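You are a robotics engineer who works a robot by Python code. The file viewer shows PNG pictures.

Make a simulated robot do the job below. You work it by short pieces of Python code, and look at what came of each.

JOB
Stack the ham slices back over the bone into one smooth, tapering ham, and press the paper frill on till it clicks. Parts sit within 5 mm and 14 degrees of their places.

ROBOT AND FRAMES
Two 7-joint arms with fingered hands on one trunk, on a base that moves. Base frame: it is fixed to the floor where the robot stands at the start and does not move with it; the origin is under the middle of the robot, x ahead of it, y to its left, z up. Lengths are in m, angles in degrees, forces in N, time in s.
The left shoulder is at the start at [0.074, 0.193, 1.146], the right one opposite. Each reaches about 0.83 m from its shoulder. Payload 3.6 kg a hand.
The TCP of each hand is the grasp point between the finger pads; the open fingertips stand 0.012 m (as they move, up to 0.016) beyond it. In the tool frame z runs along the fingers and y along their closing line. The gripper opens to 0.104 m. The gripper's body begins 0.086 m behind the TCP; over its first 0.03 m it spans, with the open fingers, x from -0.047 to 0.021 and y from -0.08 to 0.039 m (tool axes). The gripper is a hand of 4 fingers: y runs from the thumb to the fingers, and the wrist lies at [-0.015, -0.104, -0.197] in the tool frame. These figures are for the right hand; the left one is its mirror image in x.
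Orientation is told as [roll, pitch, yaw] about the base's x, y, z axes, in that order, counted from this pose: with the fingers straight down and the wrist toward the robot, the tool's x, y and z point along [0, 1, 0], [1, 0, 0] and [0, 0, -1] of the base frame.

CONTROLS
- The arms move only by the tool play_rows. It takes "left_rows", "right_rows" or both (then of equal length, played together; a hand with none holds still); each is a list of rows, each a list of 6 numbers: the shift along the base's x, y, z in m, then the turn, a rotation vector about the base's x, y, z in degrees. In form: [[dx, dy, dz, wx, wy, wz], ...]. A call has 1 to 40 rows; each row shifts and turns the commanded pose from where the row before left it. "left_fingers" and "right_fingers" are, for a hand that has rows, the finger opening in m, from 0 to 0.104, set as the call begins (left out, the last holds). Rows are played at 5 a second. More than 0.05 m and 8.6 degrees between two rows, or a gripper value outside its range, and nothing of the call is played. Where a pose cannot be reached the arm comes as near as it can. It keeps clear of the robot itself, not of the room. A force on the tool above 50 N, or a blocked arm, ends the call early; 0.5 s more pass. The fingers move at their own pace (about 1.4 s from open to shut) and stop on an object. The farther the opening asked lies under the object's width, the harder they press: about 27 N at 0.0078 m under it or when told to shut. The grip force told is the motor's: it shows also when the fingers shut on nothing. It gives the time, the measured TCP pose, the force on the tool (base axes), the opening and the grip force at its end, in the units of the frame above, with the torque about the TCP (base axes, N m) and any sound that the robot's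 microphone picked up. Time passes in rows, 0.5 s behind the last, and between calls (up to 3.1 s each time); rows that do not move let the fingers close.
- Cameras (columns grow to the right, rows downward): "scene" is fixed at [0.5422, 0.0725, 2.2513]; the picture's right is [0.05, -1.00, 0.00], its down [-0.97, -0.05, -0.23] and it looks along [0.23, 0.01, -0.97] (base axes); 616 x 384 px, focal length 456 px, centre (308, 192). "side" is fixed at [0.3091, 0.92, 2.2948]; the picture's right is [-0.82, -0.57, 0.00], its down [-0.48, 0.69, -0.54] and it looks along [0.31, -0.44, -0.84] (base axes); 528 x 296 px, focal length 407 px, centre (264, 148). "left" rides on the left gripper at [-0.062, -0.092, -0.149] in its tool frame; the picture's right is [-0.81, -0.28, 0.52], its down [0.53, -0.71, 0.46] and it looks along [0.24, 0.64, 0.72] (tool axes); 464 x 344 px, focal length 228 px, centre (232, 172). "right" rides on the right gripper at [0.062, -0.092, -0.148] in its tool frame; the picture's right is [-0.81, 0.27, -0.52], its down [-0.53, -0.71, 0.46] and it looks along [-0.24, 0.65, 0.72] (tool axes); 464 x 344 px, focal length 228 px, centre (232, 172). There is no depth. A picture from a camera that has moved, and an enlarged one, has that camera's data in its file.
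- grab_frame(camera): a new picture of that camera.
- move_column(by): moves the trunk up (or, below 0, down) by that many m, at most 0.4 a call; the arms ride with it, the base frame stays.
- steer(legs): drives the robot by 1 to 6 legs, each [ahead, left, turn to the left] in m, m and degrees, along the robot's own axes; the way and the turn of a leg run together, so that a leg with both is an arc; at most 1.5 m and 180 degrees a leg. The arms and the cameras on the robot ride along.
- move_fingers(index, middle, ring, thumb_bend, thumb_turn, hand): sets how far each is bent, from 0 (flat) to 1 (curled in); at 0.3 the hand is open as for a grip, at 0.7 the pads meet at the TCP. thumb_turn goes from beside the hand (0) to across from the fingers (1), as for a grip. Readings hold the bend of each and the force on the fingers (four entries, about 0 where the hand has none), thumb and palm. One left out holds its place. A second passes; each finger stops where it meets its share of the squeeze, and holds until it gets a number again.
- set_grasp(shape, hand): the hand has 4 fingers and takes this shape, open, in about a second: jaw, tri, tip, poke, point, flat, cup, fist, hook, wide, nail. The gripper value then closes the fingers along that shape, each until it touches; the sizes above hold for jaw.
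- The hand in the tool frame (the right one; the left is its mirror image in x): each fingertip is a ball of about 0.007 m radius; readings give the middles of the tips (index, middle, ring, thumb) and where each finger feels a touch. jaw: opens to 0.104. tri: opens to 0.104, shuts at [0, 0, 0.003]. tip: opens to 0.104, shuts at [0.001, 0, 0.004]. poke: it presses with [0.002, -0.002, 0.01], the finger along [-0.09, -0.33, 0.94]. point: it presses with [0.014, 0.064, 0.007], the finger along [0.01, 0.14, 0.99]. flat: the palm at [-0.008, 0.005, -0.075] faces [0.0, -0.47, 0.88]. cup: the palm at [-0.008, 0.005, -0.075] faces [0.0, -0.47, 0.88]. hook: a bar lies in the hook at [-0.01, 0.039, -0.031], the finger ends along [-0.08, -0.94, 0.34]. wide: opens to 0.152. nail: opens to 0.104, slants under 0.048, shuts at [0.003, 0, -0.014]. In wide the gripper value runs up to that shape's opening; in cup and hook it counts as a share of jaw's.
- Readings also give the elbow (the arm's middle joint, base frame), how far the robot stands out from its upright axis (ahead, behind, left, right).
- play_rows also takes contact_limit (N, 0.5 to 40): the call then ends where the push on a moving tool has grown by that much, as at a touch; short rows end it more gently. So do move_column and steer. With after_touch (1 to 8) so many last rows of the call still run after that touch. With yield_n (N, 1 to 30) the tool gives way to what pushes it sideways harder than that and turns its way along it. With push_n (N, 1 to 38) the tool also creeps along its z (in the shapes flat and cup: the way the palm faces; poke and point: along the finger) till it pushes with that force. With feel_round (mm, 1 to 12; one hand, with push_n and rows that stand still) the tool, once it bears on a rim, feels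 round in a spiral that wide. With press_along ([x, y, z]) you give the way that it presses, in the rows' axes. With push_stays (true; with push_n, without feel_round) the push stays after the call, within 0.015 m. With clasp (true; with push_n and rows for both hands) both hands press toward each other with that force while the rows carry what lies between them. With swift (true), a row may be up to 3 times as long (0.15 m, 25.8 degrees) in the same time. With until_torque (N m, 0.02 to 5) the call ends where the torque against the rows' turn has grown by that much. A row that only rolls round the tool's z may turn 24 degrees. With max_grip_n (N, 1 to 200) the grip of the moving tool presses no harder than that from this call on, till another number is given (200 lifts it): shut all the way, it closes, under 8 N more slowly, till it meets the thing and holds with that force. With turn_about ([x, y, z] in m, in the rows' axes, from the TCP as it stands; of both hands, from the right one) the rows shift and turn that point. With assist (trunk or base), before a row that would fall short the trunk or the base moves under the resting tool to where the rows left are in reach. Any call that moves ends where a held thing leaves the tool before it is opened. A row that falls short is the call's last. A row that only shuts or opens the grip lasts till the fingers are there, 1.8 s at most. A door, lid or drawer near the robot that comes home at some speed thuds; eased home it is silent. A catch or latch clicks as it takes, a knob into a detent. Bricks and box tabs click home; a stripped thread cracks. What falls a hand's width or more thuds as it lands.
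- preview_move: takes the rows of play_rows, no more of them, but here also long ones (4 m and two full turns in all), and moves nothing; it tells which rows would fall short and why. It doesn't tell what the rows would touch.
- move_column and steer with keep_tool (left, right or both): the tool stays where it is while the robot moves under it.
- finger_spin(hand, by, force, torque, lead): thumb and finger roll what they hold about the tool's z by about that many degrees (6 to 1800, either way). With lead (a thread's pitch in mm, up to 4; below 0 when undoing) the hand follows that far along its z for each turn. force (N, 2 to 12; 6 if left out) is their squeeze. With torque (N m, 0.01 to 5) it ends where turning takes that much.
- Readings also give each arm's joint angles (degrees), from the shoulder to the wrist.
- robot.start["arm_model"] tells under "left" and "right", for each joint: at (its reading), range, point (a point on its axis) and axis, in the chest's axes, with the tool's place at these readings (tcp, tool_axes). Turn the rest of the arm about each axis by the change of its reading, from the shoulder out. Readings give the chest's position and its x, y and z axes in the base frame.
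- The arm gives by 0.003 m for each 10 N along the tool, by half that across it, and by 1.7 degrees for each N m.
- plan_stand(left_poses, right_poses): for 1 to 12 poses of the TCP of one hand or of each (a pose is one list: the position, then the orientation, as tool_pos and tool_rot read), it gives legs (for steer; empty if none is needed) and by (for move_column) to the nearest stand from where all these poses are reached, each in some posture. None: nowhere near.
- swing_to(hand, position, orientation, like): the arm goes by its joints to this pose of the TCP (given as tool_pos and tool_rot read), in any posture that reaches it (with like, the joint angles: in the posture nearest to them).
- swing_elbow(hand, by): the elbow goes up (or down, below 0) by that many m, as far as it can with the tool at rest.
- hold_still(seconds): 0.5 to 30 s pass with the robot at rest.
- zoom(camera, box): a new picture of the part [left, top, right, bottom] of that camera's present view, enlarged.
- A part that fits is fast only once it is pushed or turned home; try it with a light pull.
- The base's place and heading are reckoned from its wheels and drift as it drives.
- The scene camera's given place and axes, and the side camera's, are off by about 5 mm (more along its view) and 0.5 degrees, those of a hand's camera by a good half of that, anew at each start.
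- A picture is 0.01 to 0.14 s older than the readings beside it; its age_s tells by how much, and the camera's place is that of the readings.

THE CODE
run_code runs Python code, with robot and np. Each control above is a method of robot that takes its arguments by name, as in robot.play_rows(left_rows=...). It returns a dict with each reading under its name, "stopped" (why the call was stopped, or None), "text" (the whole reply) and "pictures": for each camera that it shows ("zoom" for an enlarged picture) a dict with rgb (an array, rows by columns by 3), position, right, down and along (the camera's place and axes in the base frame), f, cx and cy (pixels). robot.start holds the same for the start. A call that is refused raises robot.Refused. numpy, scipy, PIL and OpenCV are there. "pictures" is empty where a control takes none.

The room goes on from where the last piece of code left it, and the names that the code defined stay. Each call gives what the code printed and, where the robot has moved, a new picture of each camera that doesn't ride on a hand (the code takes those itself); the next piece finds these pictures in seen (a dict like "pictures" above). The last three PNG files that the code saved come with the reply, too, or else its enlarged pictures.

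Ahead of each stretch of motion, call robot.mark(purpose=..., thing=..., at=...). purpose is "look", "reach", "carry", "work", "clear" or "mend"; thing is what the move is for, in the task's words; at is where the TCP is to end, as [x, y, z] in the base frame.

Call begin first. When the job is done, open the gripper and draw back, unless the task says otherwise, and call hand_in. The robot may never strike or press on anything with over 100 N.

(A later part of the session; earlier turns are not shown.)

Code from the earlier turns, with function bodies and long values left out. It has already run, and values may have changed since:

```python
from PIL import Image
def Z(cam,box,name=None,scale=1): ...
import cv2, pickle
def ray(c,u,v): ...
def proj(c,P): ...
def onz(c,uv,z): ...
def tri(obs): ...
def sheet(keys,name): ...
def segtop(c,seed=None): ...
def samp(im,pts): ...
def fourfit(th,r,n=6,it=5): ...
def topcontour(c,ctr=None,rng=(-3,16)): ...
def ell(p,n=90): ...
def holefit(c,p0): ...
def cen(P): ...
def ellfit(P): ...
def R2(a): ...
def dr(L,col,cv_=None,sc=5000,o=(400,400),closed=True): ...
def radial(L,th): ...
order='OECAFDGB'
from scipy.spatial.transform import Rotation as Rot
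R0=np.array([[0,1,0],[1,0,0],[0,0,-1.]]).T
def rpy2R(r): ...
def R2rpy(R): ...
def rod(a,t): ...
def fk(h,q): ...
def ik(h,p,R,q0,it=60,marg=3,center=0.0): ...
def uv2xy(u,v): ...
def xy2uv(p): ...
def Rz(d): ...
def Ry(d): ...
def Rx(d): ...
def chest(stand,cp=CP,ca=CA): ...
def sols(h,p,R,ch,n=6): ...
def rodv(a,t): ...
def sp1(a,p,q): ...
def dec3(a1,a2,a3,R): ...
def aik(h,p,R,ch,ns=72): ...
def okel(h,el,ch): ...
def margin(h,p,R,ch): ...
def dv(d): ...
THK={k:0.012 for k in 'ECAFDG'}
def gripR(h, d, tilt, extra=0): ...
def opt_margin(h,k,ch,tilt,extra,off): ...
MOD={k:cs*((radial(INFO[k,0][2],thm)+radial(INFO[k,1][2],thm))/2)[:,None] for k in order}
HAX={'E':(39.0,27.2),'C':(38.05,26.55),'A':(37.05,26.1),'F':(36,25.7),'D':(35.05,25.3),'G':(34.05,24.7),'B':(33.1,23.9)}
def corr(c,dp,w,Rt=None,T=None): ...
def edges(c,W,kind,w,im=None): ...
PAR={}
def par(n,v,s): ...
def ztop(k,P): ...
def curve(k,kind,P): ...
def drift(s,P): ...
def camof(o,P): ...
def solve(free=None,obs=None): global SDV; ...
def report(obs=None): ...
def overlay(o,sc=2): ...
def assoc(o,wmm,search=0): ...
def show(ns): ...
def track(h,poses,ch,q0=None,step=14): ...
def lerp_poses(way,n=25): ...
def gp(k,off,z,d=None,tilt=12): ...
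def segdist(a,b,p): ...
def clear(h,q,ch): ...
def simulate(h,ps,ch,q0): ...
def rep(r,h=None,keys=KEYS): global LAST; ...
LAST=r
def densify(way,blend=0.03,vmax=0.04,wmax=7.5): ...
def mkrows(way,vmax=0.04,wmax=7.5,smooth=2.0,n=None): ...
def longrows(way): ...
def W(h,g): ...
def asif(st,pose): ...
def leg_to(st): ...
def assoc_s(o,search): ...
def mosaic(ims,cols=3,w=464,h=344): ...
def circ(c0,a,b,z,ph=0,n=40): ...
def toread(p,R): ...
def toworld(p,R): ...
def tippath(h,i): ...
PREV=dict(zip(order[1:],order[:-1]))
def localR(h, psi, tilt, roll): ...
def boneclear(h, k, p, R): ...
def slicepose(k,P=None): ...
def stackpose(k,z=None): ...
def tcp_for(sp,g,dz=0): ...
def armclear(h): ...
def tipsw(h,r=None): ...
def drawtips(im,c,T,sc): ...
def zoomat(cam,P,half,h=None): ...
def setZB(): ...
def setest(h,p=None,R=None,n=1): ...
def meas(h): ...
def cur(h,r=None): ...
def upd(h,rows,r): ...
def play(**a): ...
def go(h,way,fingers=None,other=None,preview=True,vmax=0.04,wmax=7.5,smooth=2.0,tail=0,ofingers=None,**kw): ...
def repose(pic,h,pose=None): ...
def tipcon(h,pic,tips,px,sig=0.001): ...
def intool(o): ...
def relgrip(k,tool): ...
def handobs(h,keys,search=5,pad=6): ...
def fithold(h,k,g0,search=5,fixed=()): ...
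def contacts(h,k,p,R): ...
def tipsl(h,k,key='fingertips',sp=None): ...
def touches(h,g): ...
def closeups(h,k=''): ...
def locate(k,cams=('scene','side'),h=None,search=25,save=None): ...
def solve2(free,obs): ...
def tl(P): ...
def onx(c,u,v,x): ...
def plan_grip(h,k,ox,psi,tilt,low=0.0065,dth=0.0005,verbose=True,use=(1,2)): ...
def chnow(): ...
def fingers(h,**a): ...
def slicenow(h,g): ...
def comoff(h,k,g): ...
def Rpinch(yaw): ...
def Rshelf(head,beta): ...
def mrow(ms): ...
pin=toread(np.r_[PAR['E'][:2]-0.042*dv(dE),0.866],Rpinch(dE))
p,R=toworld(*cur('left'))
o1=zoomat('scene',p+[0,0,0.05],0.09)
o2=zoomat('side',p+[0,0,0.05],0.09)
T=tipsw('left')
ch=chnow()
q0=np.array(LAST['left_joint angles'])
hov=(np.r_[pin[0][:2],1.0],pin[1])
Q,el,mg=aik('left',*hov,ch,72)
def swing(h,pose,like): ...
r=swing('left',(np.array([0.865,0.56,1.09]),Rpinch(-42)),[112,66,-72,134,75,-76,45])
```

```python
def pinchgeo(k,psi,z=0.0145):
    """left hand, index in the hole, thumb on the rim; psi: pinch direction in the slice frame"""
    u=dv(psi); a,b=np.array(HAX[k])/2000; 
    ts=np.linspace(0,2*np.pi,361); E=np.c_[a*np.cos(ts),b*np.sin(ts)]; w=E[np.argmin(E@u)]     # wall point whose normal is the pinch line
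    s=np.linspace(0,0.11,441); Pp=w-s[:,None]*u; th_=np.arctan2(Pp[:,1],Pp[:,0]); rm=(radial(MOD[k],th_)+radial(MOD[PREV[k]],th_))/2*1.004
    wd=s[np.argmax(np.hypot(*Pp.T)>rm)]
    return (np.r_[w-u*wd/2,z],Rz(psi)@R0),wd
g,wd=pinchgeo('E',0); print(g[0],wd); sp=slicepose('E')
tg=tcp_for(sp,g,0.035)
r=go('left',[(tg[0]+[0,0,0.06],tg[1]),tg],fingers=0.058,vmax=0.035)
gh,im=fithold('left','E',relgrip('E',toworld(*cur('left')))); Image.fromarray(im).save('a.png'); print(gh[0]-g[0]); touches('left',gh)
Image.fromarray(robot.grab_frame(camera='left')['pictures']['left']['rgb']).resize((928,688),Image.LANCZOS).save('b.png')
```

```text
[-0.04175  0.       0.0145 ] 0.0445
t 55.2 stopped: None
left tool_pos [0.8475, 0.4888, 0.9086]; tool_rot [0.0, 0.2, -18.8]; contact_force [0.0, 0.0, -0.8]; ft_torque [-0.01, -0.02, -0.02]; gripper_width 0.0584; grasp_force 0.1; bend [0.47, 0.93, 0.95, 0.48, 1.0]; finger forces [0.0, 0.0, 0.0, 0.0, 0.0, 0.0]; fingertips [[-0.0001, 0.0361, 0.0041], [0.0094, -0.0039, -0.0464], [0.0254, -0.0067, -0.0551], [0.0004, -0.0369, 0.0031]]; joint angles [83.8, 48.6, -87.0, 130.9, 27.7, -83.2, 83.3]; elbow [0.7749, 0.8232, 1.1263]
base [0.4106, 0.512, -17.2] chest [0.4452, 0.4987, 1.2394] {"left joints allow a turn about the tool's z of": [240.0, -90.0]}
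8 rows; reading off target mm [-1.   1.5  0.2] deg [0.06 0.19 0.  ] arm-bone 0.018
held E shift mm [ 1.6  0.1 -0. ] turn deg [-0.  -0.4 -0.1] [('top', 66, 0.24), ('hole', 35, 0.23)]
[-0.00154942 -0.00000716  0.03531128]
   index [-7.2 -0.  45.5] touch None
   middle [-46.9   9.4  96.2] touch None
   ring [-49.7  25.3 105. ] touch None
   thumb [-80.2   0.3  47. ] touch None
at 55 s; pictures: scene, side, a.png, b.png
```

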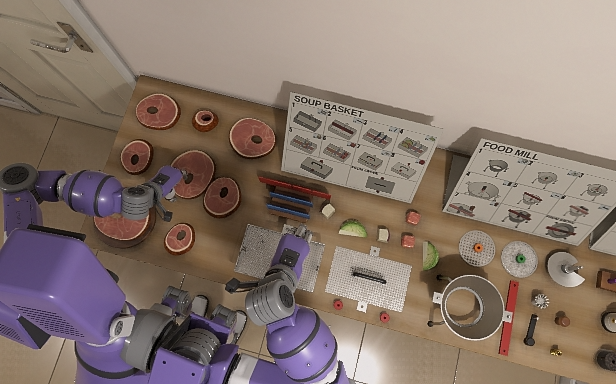

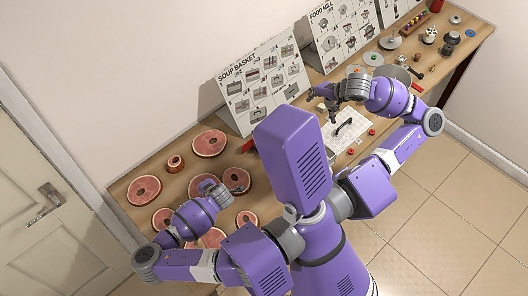

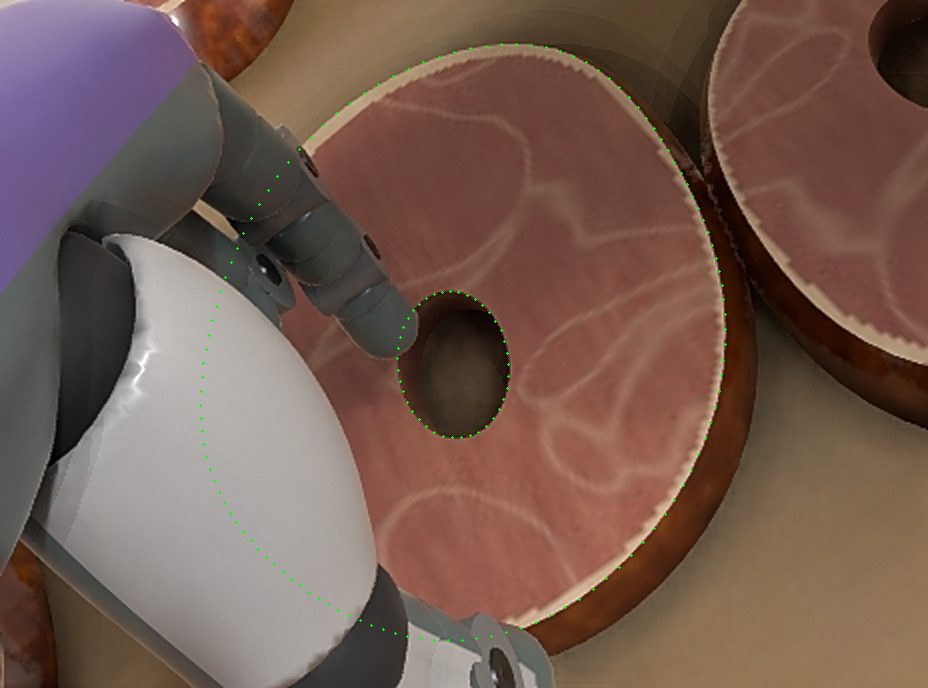

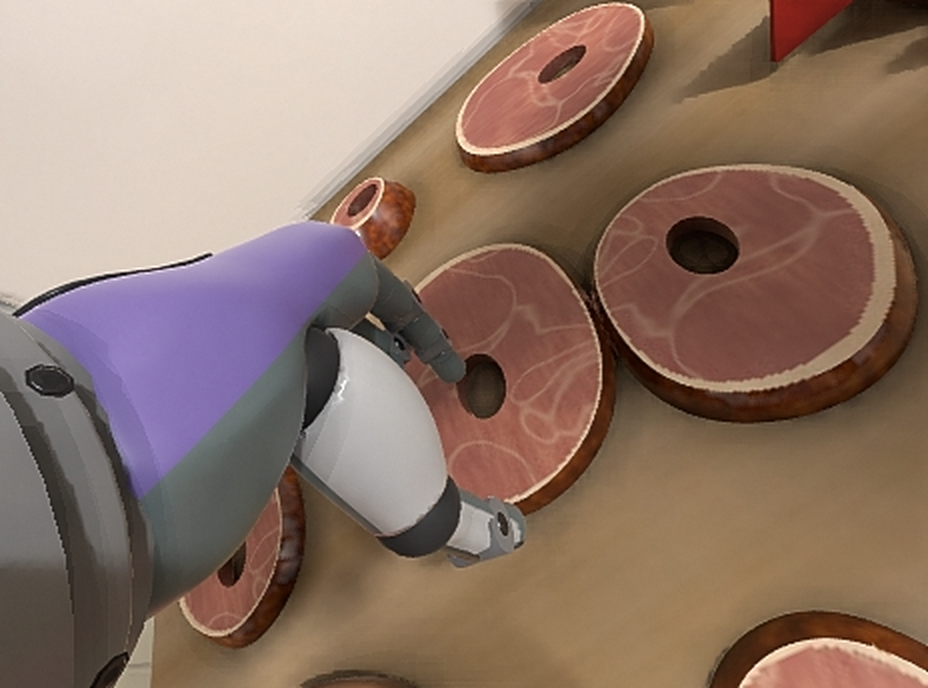

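```python
def elbow(h,by):
    r=robot.swing_elbow(hand=h,by=by); rep(r,h,['tool_pos','tool_rot','joint angles','elbow']); upd(h,[],r); print('arm-bone',round(armclear(h),3)); return r
def sync(h,k,gh,w=0.67):
    sp=slicepose(k); pv,Rv=toread(sp[0]+sp[1]@gh[0],sp[1]@gh[1]); p,R=cur(h); setest(h,p+w*(pv-p),R,n=4)
sync('left','E',gh)
r=elbow('left',0.11)
g=(np.r_[g[0][:2],0.0112],g[1])
r=go('left',[tcp_for(sp,g)],vmax=0.005,smooth=1,contact_limit=3)
gh,im=fithold('left','E',relgrip('E',toworld(*cur('left')))); Image.fromarray(im).save('a.png'); print(gh[0]-g[0]); touches('left',gh)
```

```text
t 56.5 stopped: None
left tool_pos [0.8471, 0.4884, 0.9083]; tool_rot [0.0, 0.0, -18.8]; joint angles [117.1, 42.1, -124.1, 131.3, 31.8, -70.3, 106.3]; elbow [0.8132, 0.786, 1.2346]
base [0.4106, 0.512, -17.2] chest [0.4456, 0.4989, 1.2388] {}
arm-bone 0.06
t 59.0 stopped: stopped in row 9 (left hand): the force on the tool changed by as much as was asked; the commanded pose now lies on the row's line, as far along as the tool got
left tool_pos [0.8493, 0.4874, 0.8727]; tool_rot [0.0, 0.0, -18.9]; contact_force [0.2, 0.7, 0.5]; ft_torque [-0.03, -0.02, -0.05]; gripper_width 0.0581; grasp_force 0.1; bend [0.47, 0.93, 0.95, 0.48, 1.0]; finger forces [0.5, 0.0, 0.0, 0.0, 0.0, 0.1]; fingertips [[-0.0001, 0.0361, 0.0041], [0.0094, -0.0039, -0.0464], [0.0254, -0.0067, -0.0551], [0.0004, -0.0369, 0.0031]]; joint angles [112.1, 40.4, -125.6, 127.4, 26.3, -69.0, 108.3]; elbow [0.8163, 0.7797, 1.2127]
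base [0.4106, 0.512, -17.2] chest [0.4448, 0.4983, 1.2378] {'left_touch': [[-0.0035, 0.0395, 0.0115], None, None, None], "left joints allow a turn about the tool's z of": [60.0, -90.0], 'stopped in row 9 (left hand)': "the force on the tool changed by as much as was asked; the commanded pose now lies on the row's line, as far along as the tool got"}
  (estimate reset; reading-command mm [0.8 0.1 2.6] [-0.  -0.  -0.1] )
9 rows; reading off target mm [0.8 0.1 2.6] deg [ 0.   0.  -0.1] arm-bone 0.034
held E shift mm [1.4 0.9 0.2] turn deg [ 0.1 -0.2 -0.2] [('top', 66, 0.21), ('hole', 30, 0.24)]
[-0.00057844 -0.00062798  0.00251034]
   index [-6.2 -0.7  9.5] touch [-2.9 -4.1  2.1]
   middle [-46.1   8.8  60.1] touch None
   ring [-48.9  24.8  68.8] touch None
   thumb [-79.2  -0.3  10.7] touch None
at 59 s; pictures: scene, side, a.png
```

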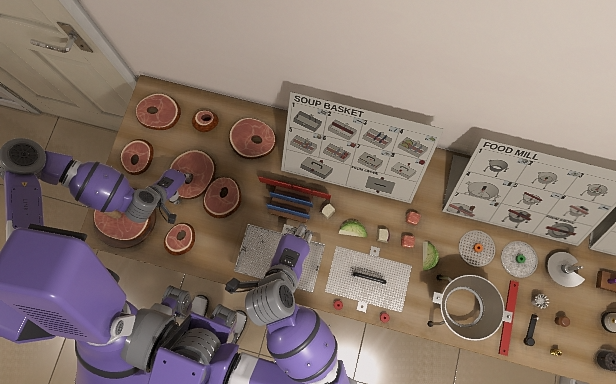

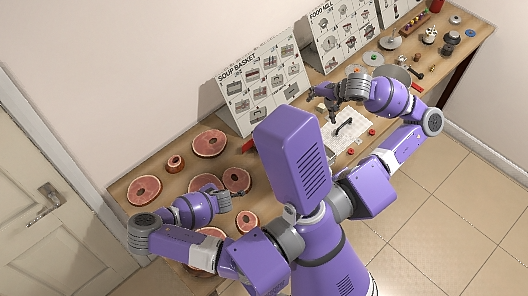

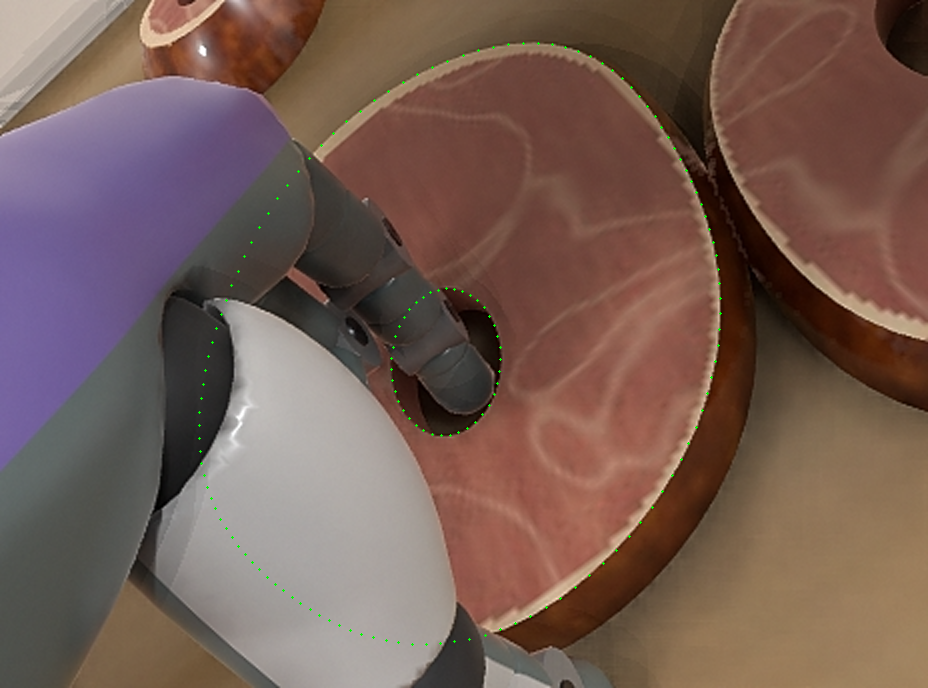

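```python
sync('left','E',gh)
r=play(left_rows=[[0]*6]*5,left_fingers=0.03,max_grip_n=20)
gh,im=fithold('left','E',gh); Image.fromarray(im).save('a.png'); print(gh[0]); touches('left',gh)
```

```text
t 60.9 stopped: None
left tool_pos [0.8494, 0.4877, 0.873]; tool_rot [0.0, 0.2, -18.7]; contact_force [-0.5, 1.1, 1.8]; ft_torque [0.04, 0.04, 0.03]; gripper_width 0.0372; grasp_force 16.9; bend [0.55, 0.99, 1.0, 0.55, 1.0]; finger forces [13.3, 0.1, 0.0, 0.0, 12.4, 0.1]; fingertips [[0.0, 0.0264, 0.0045], [0.0087, -0.0032, -0.0551], [0.0248, -0.0064, -0.0617], [-0.0002, -0.0274, 0.0034]]; joint angles [112.1, 40.4, -125.6, 127.4, 26.6, -68.9, 108.2]; elbow [0.8142, 0.7792, 1.2144]
base [0.4106, 0.5121, -17.2] chest [0.4448, 0.4985, 1.2378] {'left_mean force': [0.1, 0.06, 1.08], 'left_touch': [[-0.0004, 0.0221, 0.0048], None, None, [-0.0001, -0.0215, 0.0044]], 'right_mean force': [-0.05, -0.14, 0.03], "left joints allow a turn about the tool's z of": [60.0, -90.0]}
held E shift mm [ 1.1 -0.3 -0.5] turn deg [ 0.2 -0.2 -0.3] [('top', 63, 0.2), ('hole', 27, 0.22)]
[-0.04338022 -0.00049609  0.01431861]
   index [-17.   -0.4   9.6] touch [-21.3  -0.8   9.4]
   middle [-46.3   8.4  69.4] touch None
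   ring [-49.5  24.5  76. ] touch None
   thumb [-70.8  -0.9  11.1] touch [-64.9  -0.7  10.1]
at 61 s; pictures: scene, side, a.png
```

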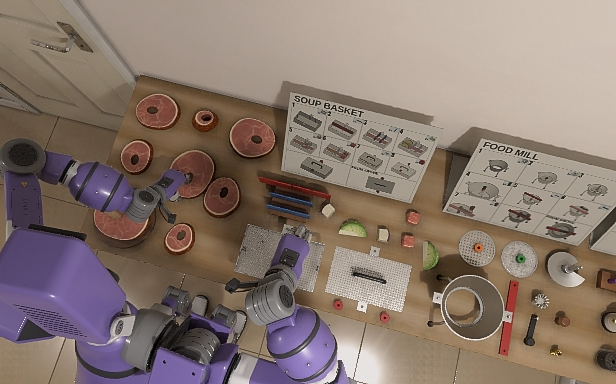

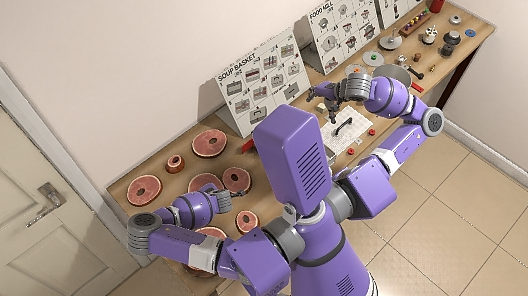

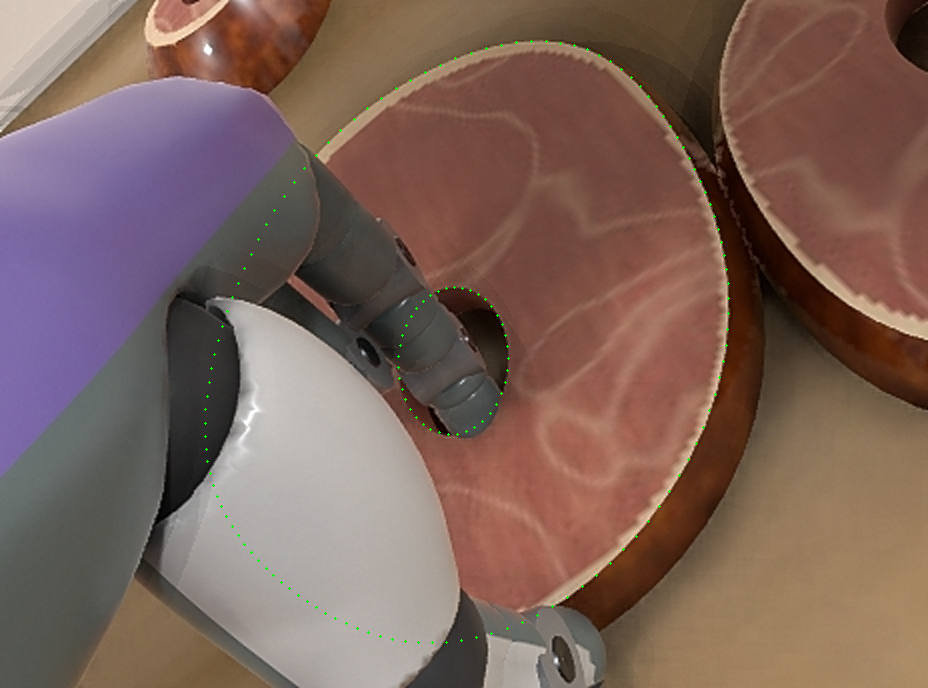

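```python
robot.mark(purpose='carry',thing='largest ham slice',at=[0.83,0.55,1.0])
r=play(left_rows=[[0,0,z,0,0,0] for z in (0.001,0.002,0.003,0.003,0.003,0.003)]+[[0]*6]*3)
gh2,im=fithold('left','E',gh,search=8); Image.fromarray(im).save('a.png'); print(gh2[0]); touches('left',gh2)
ps,Rs=slicenow('left',gh2); print('origin height',ps[2]-sp[0][2],'normal in slice axes',(Rs.T@[0,0,1]).round(3))
```

```text
t 63.0 stopped: None
left tool_pos [0.849, 0.487, 0.8857]; tool_rot [0.0, 0.3, -18.8]; contact_force [-0.8, 0.3, -2.3]; ft_torque [0.08, 0.13, 0.02]; gripper_width 0.0346; grasp_force 18.0; bend [0.55, 1.0, 1.0, 0.56, 1.0]; finger forces [17.8, 0.1, 0.1, 0.0, 16.4, 0.0]; fingertips [[0.0009, 0.0263, 0.0037], [0.0098, -0.0023, -0.058], [0.0246, -0.0038, -0.0663], [-0.0002, -0.0274, 0.0034]]; joint angles [113.9, 41.3, -124.6, 129.0, 28.9, -69.6, 106.9]; elbow [0.8161, 0.7807, 1.2209]
base [0.4106, 0.512, -17.2] chest [0.445, 0.4982, 1.2378] {'left_mean force': [-0.07, -0.23, -2.0], 'left_touch': [[-0.0005, 0.0217, 0.0042], None, None, [-0.0007, -0.0223, 0.0055]], 'right_mean force': [-0.18, 0.33, -0.35], "left joints allow a turn about the tool's z of": [50.0, -90.0]}
held E shift mm [-0.2  1.2 -0.5] turn deg [ 0.  -0.1  1.3] [('top', 63, 0.16), ('hole', 23, 0.28)]
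[-0.04312268 -0.00073488  0.01495698]
   index [-16.8  -0.3  11. ] touch [-21.5  -1.6  10.6]
   middle [-44.7   9.4  72.9] touch None
   ring [-45.9  24.2  81.2] touch None
   thumb [-70.6  -0.5  11.8] touch [-65.5  -1.1   9.7]
origin height 0.013839564014593186 normal in slice axes [0.008 0.004 1.   ]
at 63 s; pictures: scene, side, a.png
```

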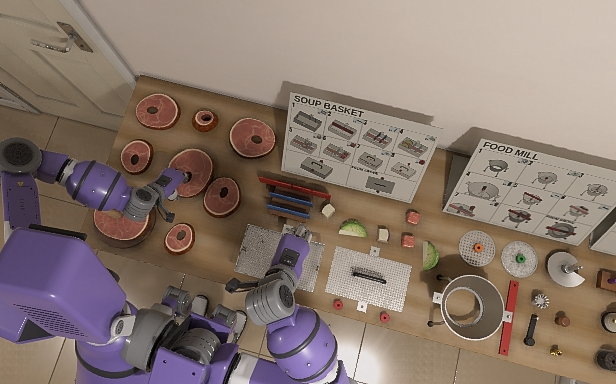

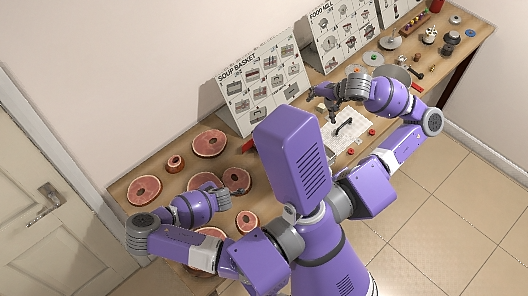

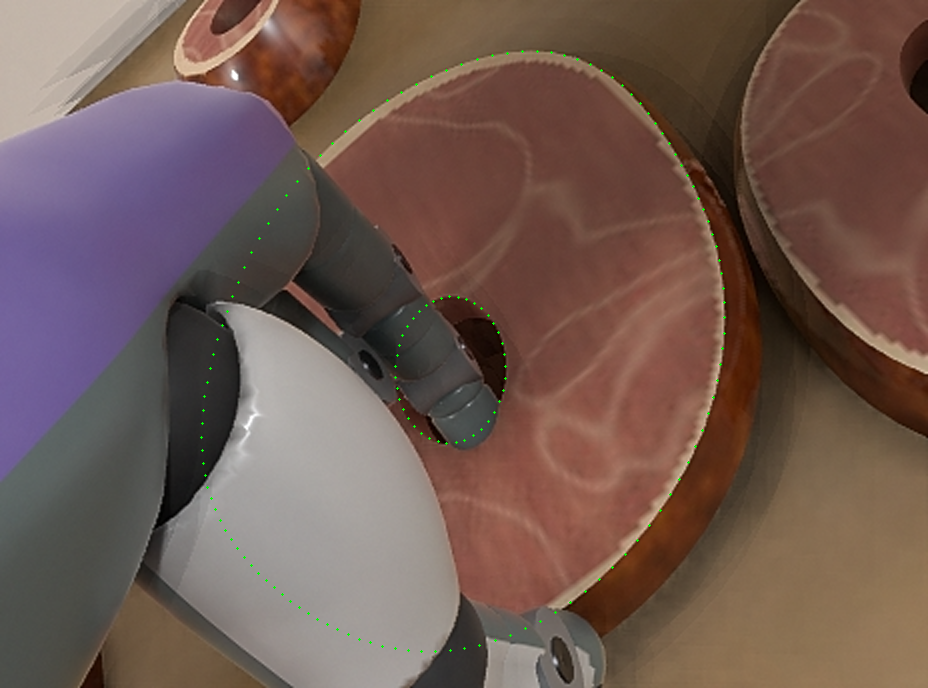

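```python
gA=gh2
robot.mark(purpose='reach',thing='largest ham slice',at=[0.80,0.48,1.0])
r=fingers('right',index=0.5,middle=0.5,ring=0.5,thumb_bend=0.75)
def handviews(h,half=0.06,name='a.png'):
    p,R=toworld(*cur(h)); T=tipsw(h); os_=[zoomat(h,p-R[:,2]*0.025,half),zoomat('scene',p-R[:,2]*0.03,0.08),zoomat('side',p-R[:,2]*0.03,0.08)]
    Image.fromarray(np.hstack([drawtips(overlay(o,2),camof(o,PAR),T,2)[:688] if o['cam']==h else cv2.resize(drawtips(overlay(o,2),camof(o,PAR),T,2),None,fx=688/(2*o['pic']['rgb'].shape[0]),fy=688/(2*o['pic']['rgb'].shape[0]))[:688,200:-200] for o in os_])).save(name); return os_
os_=handviews('right')
print(r['left_finger forces'],r['left_contact_force'])
```

```text
t 64.3 stopped: None
right tool_pos [0.6362, 0.1268, 1.2209]; tool_rot [-0.1, 0.0, -17.1]; contact_force [-0.7, -0.1, -0.7]; ft_torque [0.01, -0.03, -0.03]; gripper_width 0.0309; grasp_force 0.1; bend [0.39, 0.5, 0.5, 0.76, 0.98]; finger forces [0.0, 0.1, 0.1, 0.0, 0.0, 0.0]; fingertips [[0.0063, 0.0459, 0.006], [-0.0111, 0.0335, 0.0038], [-0.0272, 0.0342, -0.0004], [0.0083, -0.0002, -0.0003]]; joint angles [137.6, 89.1, -67.3, 135.8, -82.1, 97.8, -132.9]; elbow [0.3378, 0.0021, 1.2542]
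base [0.4106, 0.512, -17.2] chest [0.445, 0.4983, 1.2378] {'left_mean force': [-0.07, 0.38, -2.19], 'left_touch': [[-0.0001, 0.0224, 0.0036], None, None, [-0.0004, -0.022, 0.0051]], 'right_mean force': [-0.05, 0.2, 0.2]}
[18.5, 0.0, 0.0, 0.1, 17.1, 0.0] [-0.3, -0.3, -2.9]
at 64 s; pictures: scene, side
```

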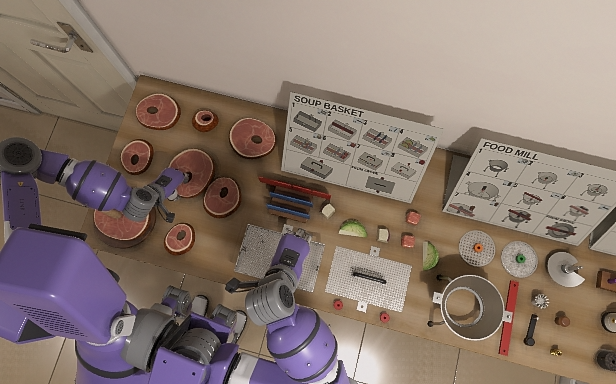

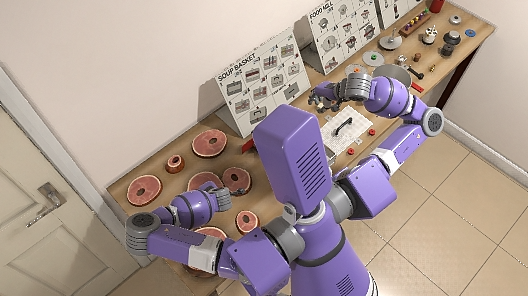

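View /workdir/runs/start0/a.png

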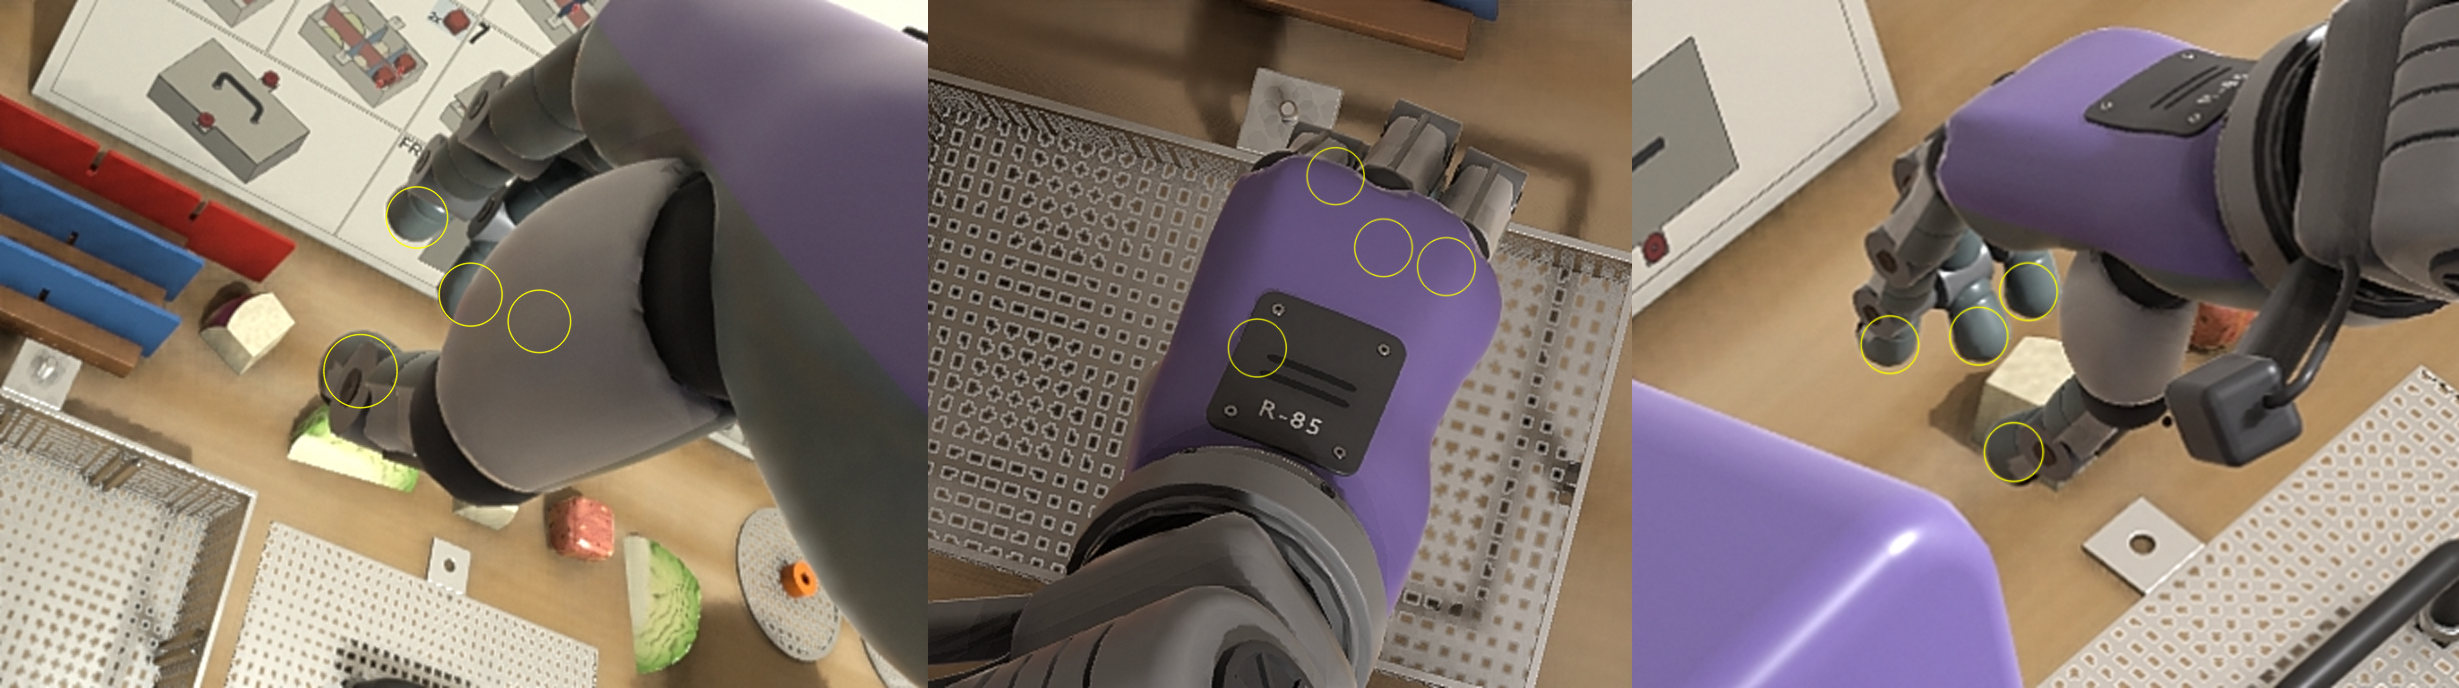

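```python
def gB(k,px,ang=0,beta=0,lat=0):
    """right tool in the slice frame: pinch point px from the hole, approach turned by ang"""
    R=Rshelf(180+ang,beta); return np.r_[np.array([px,lat])@R2(np.radians(ang)).T,THK[k]/2]-R[:,2]*0.003,R
def tilted(sp_,phi,about=np.zeros(3)):
    Rn=sp_[1]@Ry(-phi); return sp_[0]+sp_[1]@about-Rn@about,Rn      # phi>0: the broad end up
ch=chnow(); dO=np.degrees(PAR['O'][2])
HO=(np.r_[uv2xy(0.25,-0.22),0.955],Rz(dO))
for ang in (0,20):
  g=gB('E',0.052,ang); print('ang',ang)
  for nm,pose in [('pre',(lambda t:(t[0]-t[1][:,2]*0.08,t[1]))(tcp_for(HO,g))),('grip',tcp_for(HO,g)),('above',tcp_for(stackpose('E',1.045),g)),('down',tcp_for(tilted(stackpose('E',0.92),10),g))]:
    Q,el,mg=aik('right',*pose,ch,36); s=okel('right',el,ch)&(mg>2); print(' ',nm,pose[0].round(3))
    for q,e,m in zip(Q[s],el[s],mg[s]): print('     ',q.round(),e.round(2),round(m))
```

```text
] [0.68 0.21 1.35] 16
      [ 130.   12. -122.  128.   21.  -14. -105.] [0.68 0.18 1.31] 16
      [ 122.   16. -115.  128.   44.  -19. -132.] [0.68 0.16 1.27] 16
      [ 114.   19. -107.  128. -125.   26.   32.] [0.67 0.15 1.23] 16
      [ 105.   21.  -99.  128. -121.   34.   22.] [0.67 0.14 1.19] 16
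      [  95.   22.  -91.  128. -118.   42.   15.] [0.65 0.14 1.14] 16
      [  86.   21.  -82.  128. -118.   50.    9.] [0.64 0.15 1.1 ] 16
      [  77.   20.  -74.  128. -119.   59.    3.] [0.62 0.16 1.06] 16
      [  68.   17.  -66.  128. -120.   67.   -2.] [0.61 0.18 1.03] 16
      [  60.   13.  -59.  128. -122.   75.   -7.] [0.59 0.21 1.  ] 16
      [ 144.    1. -133.  128.  140.   18.  146.] [0.67 0.24 1.38] 14
      [ 130.   12. -122.  128. -159.   14.   75.] [0.68 0.18 1.31] 5
      [ 122.   16. -115.  128. -136.   19.   48.] [0.68 0.16 1.27] 16
  down [0.743 0.618 0.935]
      [ 105.   12. -115.  119.   48.  -30. -150.] [0.69 0.18 1.18] 22
      [  97.   15. -108.  119.   52.  -37. -160.] [0.67 0.17 1.14] 12
      [  89.   17. -100.  119.   54.  -44. -168.] [0.65 0.16 1.1 ] 4
      [ 125.   -2. -134.  119.    4.  -17.  -87.] [0.71 0.25 1.28] 13
      [ 119.    4. -129.  119.   26.  -19. -115.] [0.71 0.22 1.25] 18
      [ 112.    8. -122.  119.   41.  -24. -136.] [0.7  0.2  1.22] 25
      [ 105.   12. -115.  119. -132.   30.   30.] [0.69 0.18 1.18] 25
      [  97.   15. -108.  119. -128.   37.   20.] [0.67 0.17 1.14] 25
      [  89.   17. -100.  119. -126.   44.   12.] [0.65 0.16 1.1 ] 25
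      [  80.   18.  -92.  119. -126.   51.    5.] [0.63 0.17 1.07] 25
      [  71.   18.  -83.  119. -127.   59.   -2.] [0.61 0.17 1.03] 25
      [  63.   16.  -75.  119. -129.   66.   -8.] [0.58 0.19 1.  ] 25
      [ 119.    4. -129.  119. -154.   19.   65.] [0.71 0.22 1.25] 10
      [ 112.    8. -122.  119. -139.   24.   44.] [0.7  0.2  1.22] 25
ang 20
  pre [0.883 0.388 0.961]
      [ 86.  28. -75.  67. 122. -76.  92.] [0.62 0.12 1.11] 39
      [ 81.  26. -64.  67. 113. -81.  94.] [0.62 0.13 1.09] 34
      [ 76.  23. -54.  67. 105. -87.  96.] [0.61 0.14 1.07] 28
      [ 71.  20. -44.  67.  96. -92.  97.] [0.61 0.16 1.05] 23
      [ 68.  16. -34.  67.  88. -98.  98.] [0.61 0.17 1.03] 17
      [  65.   11.  -25.   67.   80. -104.   97.] [0.61 0.2  1.02] 11
      [  63.    6.  -16.   67.   71. -109.   96.] [0.61 0.22 1.01] 6
      [ 110.   25. -120.   67.  162.  -62.   73.] [0.65 0.12 1.2 ] 2
      [ 104.   27. -109.   67.  151.  -64.   79.] [0.64 0.11 1.18] 13
      [ 98.  28. -98.  67. 141. -68.  84.] [0.64 0.11 1.16] 23
      [ 92.  29. -87.  67. 131. -72.  88.] [0.63 0.11 1.13] 33
      [ 86.  28. -75.  67. -58.  76. -88.] [0.62 0.12 1.11] 39
      [ 81.  26. -64.  67. -67.  81. -86.] [0.62 0.13 1.09] 34
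      [ 76.  23. -54.  67. -75.  87. -84.] [0.61 0.14 1.07] 28
      [ 71.  20. -44.  67. -84.  92. -83.] [0.61 0.16 1.05] 23
      [ 68.  16. -34.  67. -92.  98. -82.] [0.61 0.17 1.03] 17
      [  65.   11.  -25.   67. -100.  104.  -83.] [0.61 0.2  1.02] 11
      [  63.    6.  -16.   67. -109.  109.  -85.] [0.61 0.22 1.01] 6
      [ 118.   18. -140.   67.    4.   61. -120.] [0.67 0.14 1.24] 7
      [ 114.   22. -130.   67.   -7.   61. -114.] [0.66 0.13 1.22] 17
      [ 110.   25. -120.   67.  -18.   62. -107.] [0.65 0.12 1.2 ] 27
      [ 104.   27. -109.   67.  -29.   64. -101.] [0.64 0.11 1.18] 38
      [ 98.  28. -98.  67. -39.  68. -96.] [0.64 0.11 1.16] 47
      [ 92.  29. -87.  67. -49.  72. -92.] [0.63 0.11 1.13] 43
  grip [0.871 0.468 0.961]
      [ 89.  24. -84.  76. 123. -64.  99.] [0.64 0.13 1.12] 41
      [ 83.  23. -73.  76. 114. -70. 103.] [0.63 0.14 1.09] 45
      [ 77.  21. -63.  76. 106. -76. 105.] [0.62 0.15 1.07] 39
      [ 72.  18. -53.  76.  98. -82. 106.] [0.62 0.17 1.05] 33
      [ 67.  14. -44.  76.  90. -88. 107.] [0.61 0.19 1.03] 27
      [ 63.   9. -35.  76.  82. -95. 106.] [0.61 0.21 1.01] 20
      [  60.    4.  -27.   76.   75. -101.  105.] [0.61 0.24 1.  ] 14
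      [  58.   -1.  -19.   76.   66. -107.  103.] [0.61 0.26 0.99] 8
      [ 108.   21. -116.   76.  156.  -52.   82.] [0.67 0.14 1.2 ] 8
      [ 102.   23. -105.   76.  144.  -55.   89.] [0.66 0.13 1.17] 20
      [ 96.  24. -95.  76. 133. -59.  95.] [0.65 0.13 1.14] 31
      [ 89.  24. -84.  76. -57.  64. -81.] [0.64 0.13 1.12] 47
      [ 83.  23. -73.  76. -66.  70. -77.] [0.63 0.14 1.09] 45
      [ 77.  21. -63.  76. -74.  76. -75.] [0.62 0.15 1.07] 39
      [ 72.  18. -53.  76. -82.  82. -74.] [0.62 0.17 1.05] 33
      [ 67.  14. -44.  76. -90.  88. -73.] [0.61 0.19 1.03] 27
      [ 63.   9. -35.  76. -98.  95. -74.] [0.61 0.21 1.01] 20
      [  60.    4.  -27.   76. -105.  101.  -75.] [0.61 0.24 1.  ] 14
      [  58.   -1.  -19.   76. -114.  107.  -77.] [0.61 0.26 0.99] 8
      [ 122.   10. -144.   76.   15.   50. -122.] [0.69 0.18 1.26] 3
      [ 118.   14. -135.   76.    2.   49. -114.] [0.68 0.16 1.24] 12
      [ 113.   18. -126.   76.  -11.   50. -106.] [0.67 0.15 1.22] 21
      [ 108.   21. -116.   76.  -24.   52.  -98.] [0.67 0.14 1.2 ] 31
      [ 102.   23. -105.   76.  -36.   55.  -91.] [0.66 0.13 1.17] 42
      [ 96.  24. -95.  76. -47.  59. -85.] [0.65 0.13 1.14] 47
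  above [0.762 0.616 1.051]
      [108.  18. -99. 110. 116. -36. 137.] [0.68 0.15 1.2 ] 34
      [100.  19. -90. 110. 107. -43. 142.] [0.67 0.15 1.16] 30
      [ 91.  18. -82. 110. 100. -52. 145.] [0.66 0.16 1.13] 27
      [ 83.  17. -73. 110.  94. -60. 146.] [0.65 0.17 1.09] 26
      [ 76.  14. -65. 110.  88. -68. 146.] [0.64 0.19 1.06] 26
      [ 68.  10. -57. 110.  83. -77. 145.] [0.62 0.21 1.03] 27
      [ 62.   5. -50. 110.  78. -85. 144.] [0.61 0.24 1.  ] 28
      [ 142.   -1. -137.  110. -136.  -25.   49.] [0.68 0.25 1.37] 10
      [ 137.    5. -131.  110. -159.  -21.   67.] [0.68 0.22 1.34] 5
      [ 123.   14. -116.  110.  147.  -23.  114.] [0.68 0.17 1.28] 17
      [ 116.   16. -108.  110.  128.  -28.  129.] [0.68 0.16 1.24] 34
      [108.  18. -99. 110. -64.  36. -43.] [0.68 0.15 1.2 ] 34
      [100.  19. -90. 110. -73.  43. -38.] [0.67 0.15 1.16] 34
      [ 91.  18. -82. 110. -80.  52. -35.] [0.66 0.16 1.13] 34
      [ 83.  17. -73. 110. -86.  60. -34.] [0.65 0.17 1.09] 34
      [ 76.  14. -65. 110. -92.  68. -34.] [0.64 0.19 1.06] 34
      [ 68.  10. -57. 110. -97.  77. -35.] [0.62 0.21 1.03] 33
      [  62.    5.  -50.  110. -102.   85.  -36.] [0.61 0.24 1.  ] 28
      [ 142.   -1. -137.  110.   44.   25. -131.] [0.68 0.25 1.37] 10
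      [ 137.    5. -131.  110.   21.   21. -112.] [0.68 0.22 1.34] 16
      [ 130.   10. -124.  110.   -7.   20.  -88.] [0.69 0.19 1.31] 23
      [ 123.   14. -116.  110.  -33.   23.  -66.] [0.68 0.17 1.28] 31
      [ 116.   16. -108.  110.  -52.   28.  -51.] [0.68 0.16 1.24] 34
  down [0.763 0.618 0.935]
      [  99.   12. -105.  101.  104.  -39.  140.] [0.68 0.18 1.15] 32
      [ 92.  14. -97. 101.  97. -46. 142.] [0.67 0.18 1.12] 30
      [ 84.  14. -88. 101.  90. -54. 143.] [0.65 0.18 1.09] 29
      [ 77.  13. -80. 101.  84. -62. 142.] [0.64 0.19 1.05] 30
      [ 69.  12. -72. 101.  79. -70. 141.] [0.62 0.21 1.03] 31
      [ 62.   9. -64. 101.  73. -78. 139.] [0.6  0.23 1.  ] 32
      [ 119.    2. -128.  101.  149.  -19.  110.] [0.71 0.23 1.25] 15
      [ 113.    7. -121.  101.  128.  -24.  127.] [0.7  0.21 1.22] 26
      [ 106.   10. -114.  101.  114.  -31.  136.] [0.69 0.19 1.19] 33
      [  99.   12. -105.  101.  -76.   39.  -40.] [0.68 0.18 1.15] 35
      [ 92.  14. -97. 101. -83.  46. -38.] [0.67 0.18 1.12] 37
      [ 84.  14. -88. 101. -90.  54. -37.] [0.65 0.18 1.09] 37
      [ 77.  13. -80. 101. -96.  62. -38.] [0.64 0.19 1.05] 36
      [  69.   12.  -72.  101. -101.   70.  -39.] [0.62 0.21 1.03] 35
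      [  62.    9.  -64.  101. -107.   78.  -41.] [0.6  0.23 1.  ] 32
      [ 125.   -3. -135.  101.   -1.   17.  -95.] [0.71 0.25 1.28] 12
      [ 119.    2. -128.  101.  -31.   19.  -70.] [0.71 0.23 1.25] 19
      [ 113.    7. -121.  101.  -52.   24.  -53.] [0.7  0.21 1.22] 26
      [ 106.   10. -114.  101.  -66.   31.  -44.] [0.69 0.19 1.19] 33
at 64 s; pictures: none, as the robot has not moved
```

```python
COM={}
for k in order[1:]:
    c_,A_=cen(MOD[k]*.5+MOD[PREV[k]]*.5); Ah=np.pi*np.prod(HAX[k])/4e6; COM[k]=c_*A_/(A_-Ah)
def gB(k,px,ang=10,beta=0):
    R=Rshelf(180+ang,beta); p=COM[k]+dv(ang)*(px-COM[k][0])+dv(ang+90)*0.003     # middle of thumb, index and middle on the line through the centre of mass
    return np.r_[p,THK[k]/2]-R[:,2]*0.003,R
GB={'E':gB('E',0.052)}; print(GB['E'][0],GB['E'][1].round(2))
tB=tcp_for(HO,GB['E']); pre=(tB[0]-tB[1][:,2]*0.095,tB[1]); tA=tcp_for(HO,gA)
robot.mark(purpose='carry',thing='largest ham slice',at=tA[0].tolist())
p,R=cur('left'); pr,Rr=cur('right')
mid=Rot.from_rotvec(Rot.from_matrix(pre[1]@Rr.T).as_rotvec()*0.7).as_matrix()@Rr
print(np.degrees(Rot.from_matrix(pre[1]@Rr.T).as_rotvec()))
r=go('left',[(np.r_[p[:2],0.965],R),tA],other=[(np.array([0.80,0.27,1.08]),mid),pre],ofingers=0.05,vmax=0.03,wmax=7)
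```

```text
[0.053932   0.00927984 0.006     ] [[-0.17 -0.   -0.98]
 [ 0.98 -0.   -0.17]
 [ 0.   -1.    0.  ]]
[ 77.43967392  55.6594231  -57.64693423]
t 68.6 stopped: None
left tool_pos [0.872, 0.5645, 0.9706]; tool_rot [-0.5, 0.4, -102.4]; contact_force [0.1, -0.1, -1.7]; ft_torque [0.1, -0.03, -0.01]; gripper_width 0.0358; grasp_force 20.0; bend [0.56, 1.0, 1.0, 0.55, 1.0]; finger forces [18.1, 0.0, 0.1, 0.1, 16.3, 0.0]; fingertips [[-0.0017, 0.0258, 0.0041], [0.0098, -0.0023, -0.058], [0.0246, -0.0038, -0.0663], [-0.0003, -0.0261, 0.0031]]; joint angles [120.7, 65.0, -112.1, 109.5, 119.5, -50.9, -55.7]; elbow [0.7475, 0.8898, 1.2386]
right tool_pos [0.8594, 0.3723, 0.962]; tool_rot [135.2, 89.8, 43.8]; contact_force [-0.4, 0.5, 0.1]; ft_torque [0.01, 0.01, 0.04]; gripper_width 0.0491; grasp_force 0.0; bend [0.5, 0.51, 0.51, 0.53, 1.0]; finger forces [0.0, 0.0, 0.0, 0.0, 0.0, 0.0]; fingertips [[0.0062, 0.0323, 0.0039], [-0.0111, 0.0315, 0.0042], [-0.0271, 0.0329, 0.0001], [-0.0001, -0.0329, 0.0036]]; joint angles [88.8, 40.5, -84.6, 85.0, -53.2, 59.7, -81.2]; elbow [0.5801, 0.0672, 1.1324]
base [0.4106, 0.512, -17.2] chest [0.4451, 0.499, 1.2361] {'left_touch': [[-0.0024, 0.0218, 0.0044], None, None, [-0.0007, -0.0223, 0.0052]], "left joints allow a turn about the tool's z of": [150.0, -180.0], "right joints allow a turn about the tool's z of": [70.0, -80.0]}
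19 rows; reading off target mm [1.2 0.2 0.6] deg [-0.08  0.26 -0.05] arm-bone 0.13
at 69 s; pictures: scene, side
```

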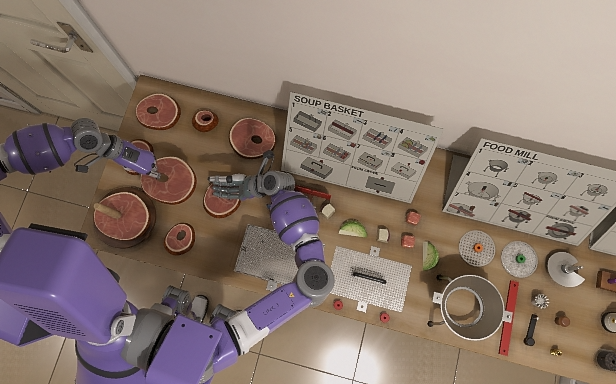

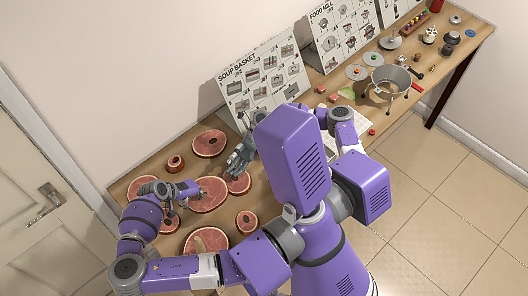

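```python
gA,im=fithold('left','E',gA); touches('left',gA); ps,Rs=slicenow('left',gA); print('slice',ps.round(4),(Rs.T@[0,0,1]).round(3))
fr,orr=handobs('right','OADG',search=6)
T=tipsw('right'); o1=zoomat('right',T.mean(0),0.05)
imr=drawtips(overlay(fr),camof(fr,PAR),T,2)
Wt=np.c_[MOD['E']*PAR['sc'][0],np.full(120,.012)]@Rs.T+ps
for q in proj(camof(fr,PAR),Wt)*2: cv2.circle(imr,(int(q[0]),int(q[1])),1,(0,255,255),-1)
Image.fromarray(np.hstack([imr,drawtips(overlay(o1),camof(o1,PAR),T,2)])).save('a.png')
Image.fromarray(np.hstack([im,cv2.resize(robot.grab_frame(camera='left')['pictures']['left']['rgb'],None,fx=2,fy=2)])).save('b.png')
Image.fromarray(mosaic([overlay(o) for o in orr]+[overlay(zoomat('scene',T.mean(0),0.1))],3)).save('c.png'); report(orr)
```

```text
held E shift mm [-0.5 -3.1 -0.8] turn deg [-1.5  0.4 -1.7] [('top', 64, 0.21), ('hole', 16, 0.24)]
   index [-16.9  -0.6  11.3] touch [-20.9  -1.3  11. ]
   middle [-45.    9.3  73.7] touch None
   ring [-46.7  23.9  82.3] touch None
   thumb [-68.9   0.1  12.4] touch [-65.1  -0.2  10.3]
slice [0.8588 0.5176 0.9544] [-0.006 -0.026  1.   ]
right [('At', 103, 2.85), ('Ah', 40, 2.67)]
right [('Dt', 87, 2.76), ('Dh', 40, 2.71)]
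at 69 s; pictures: a.png, b.png, c.png
```

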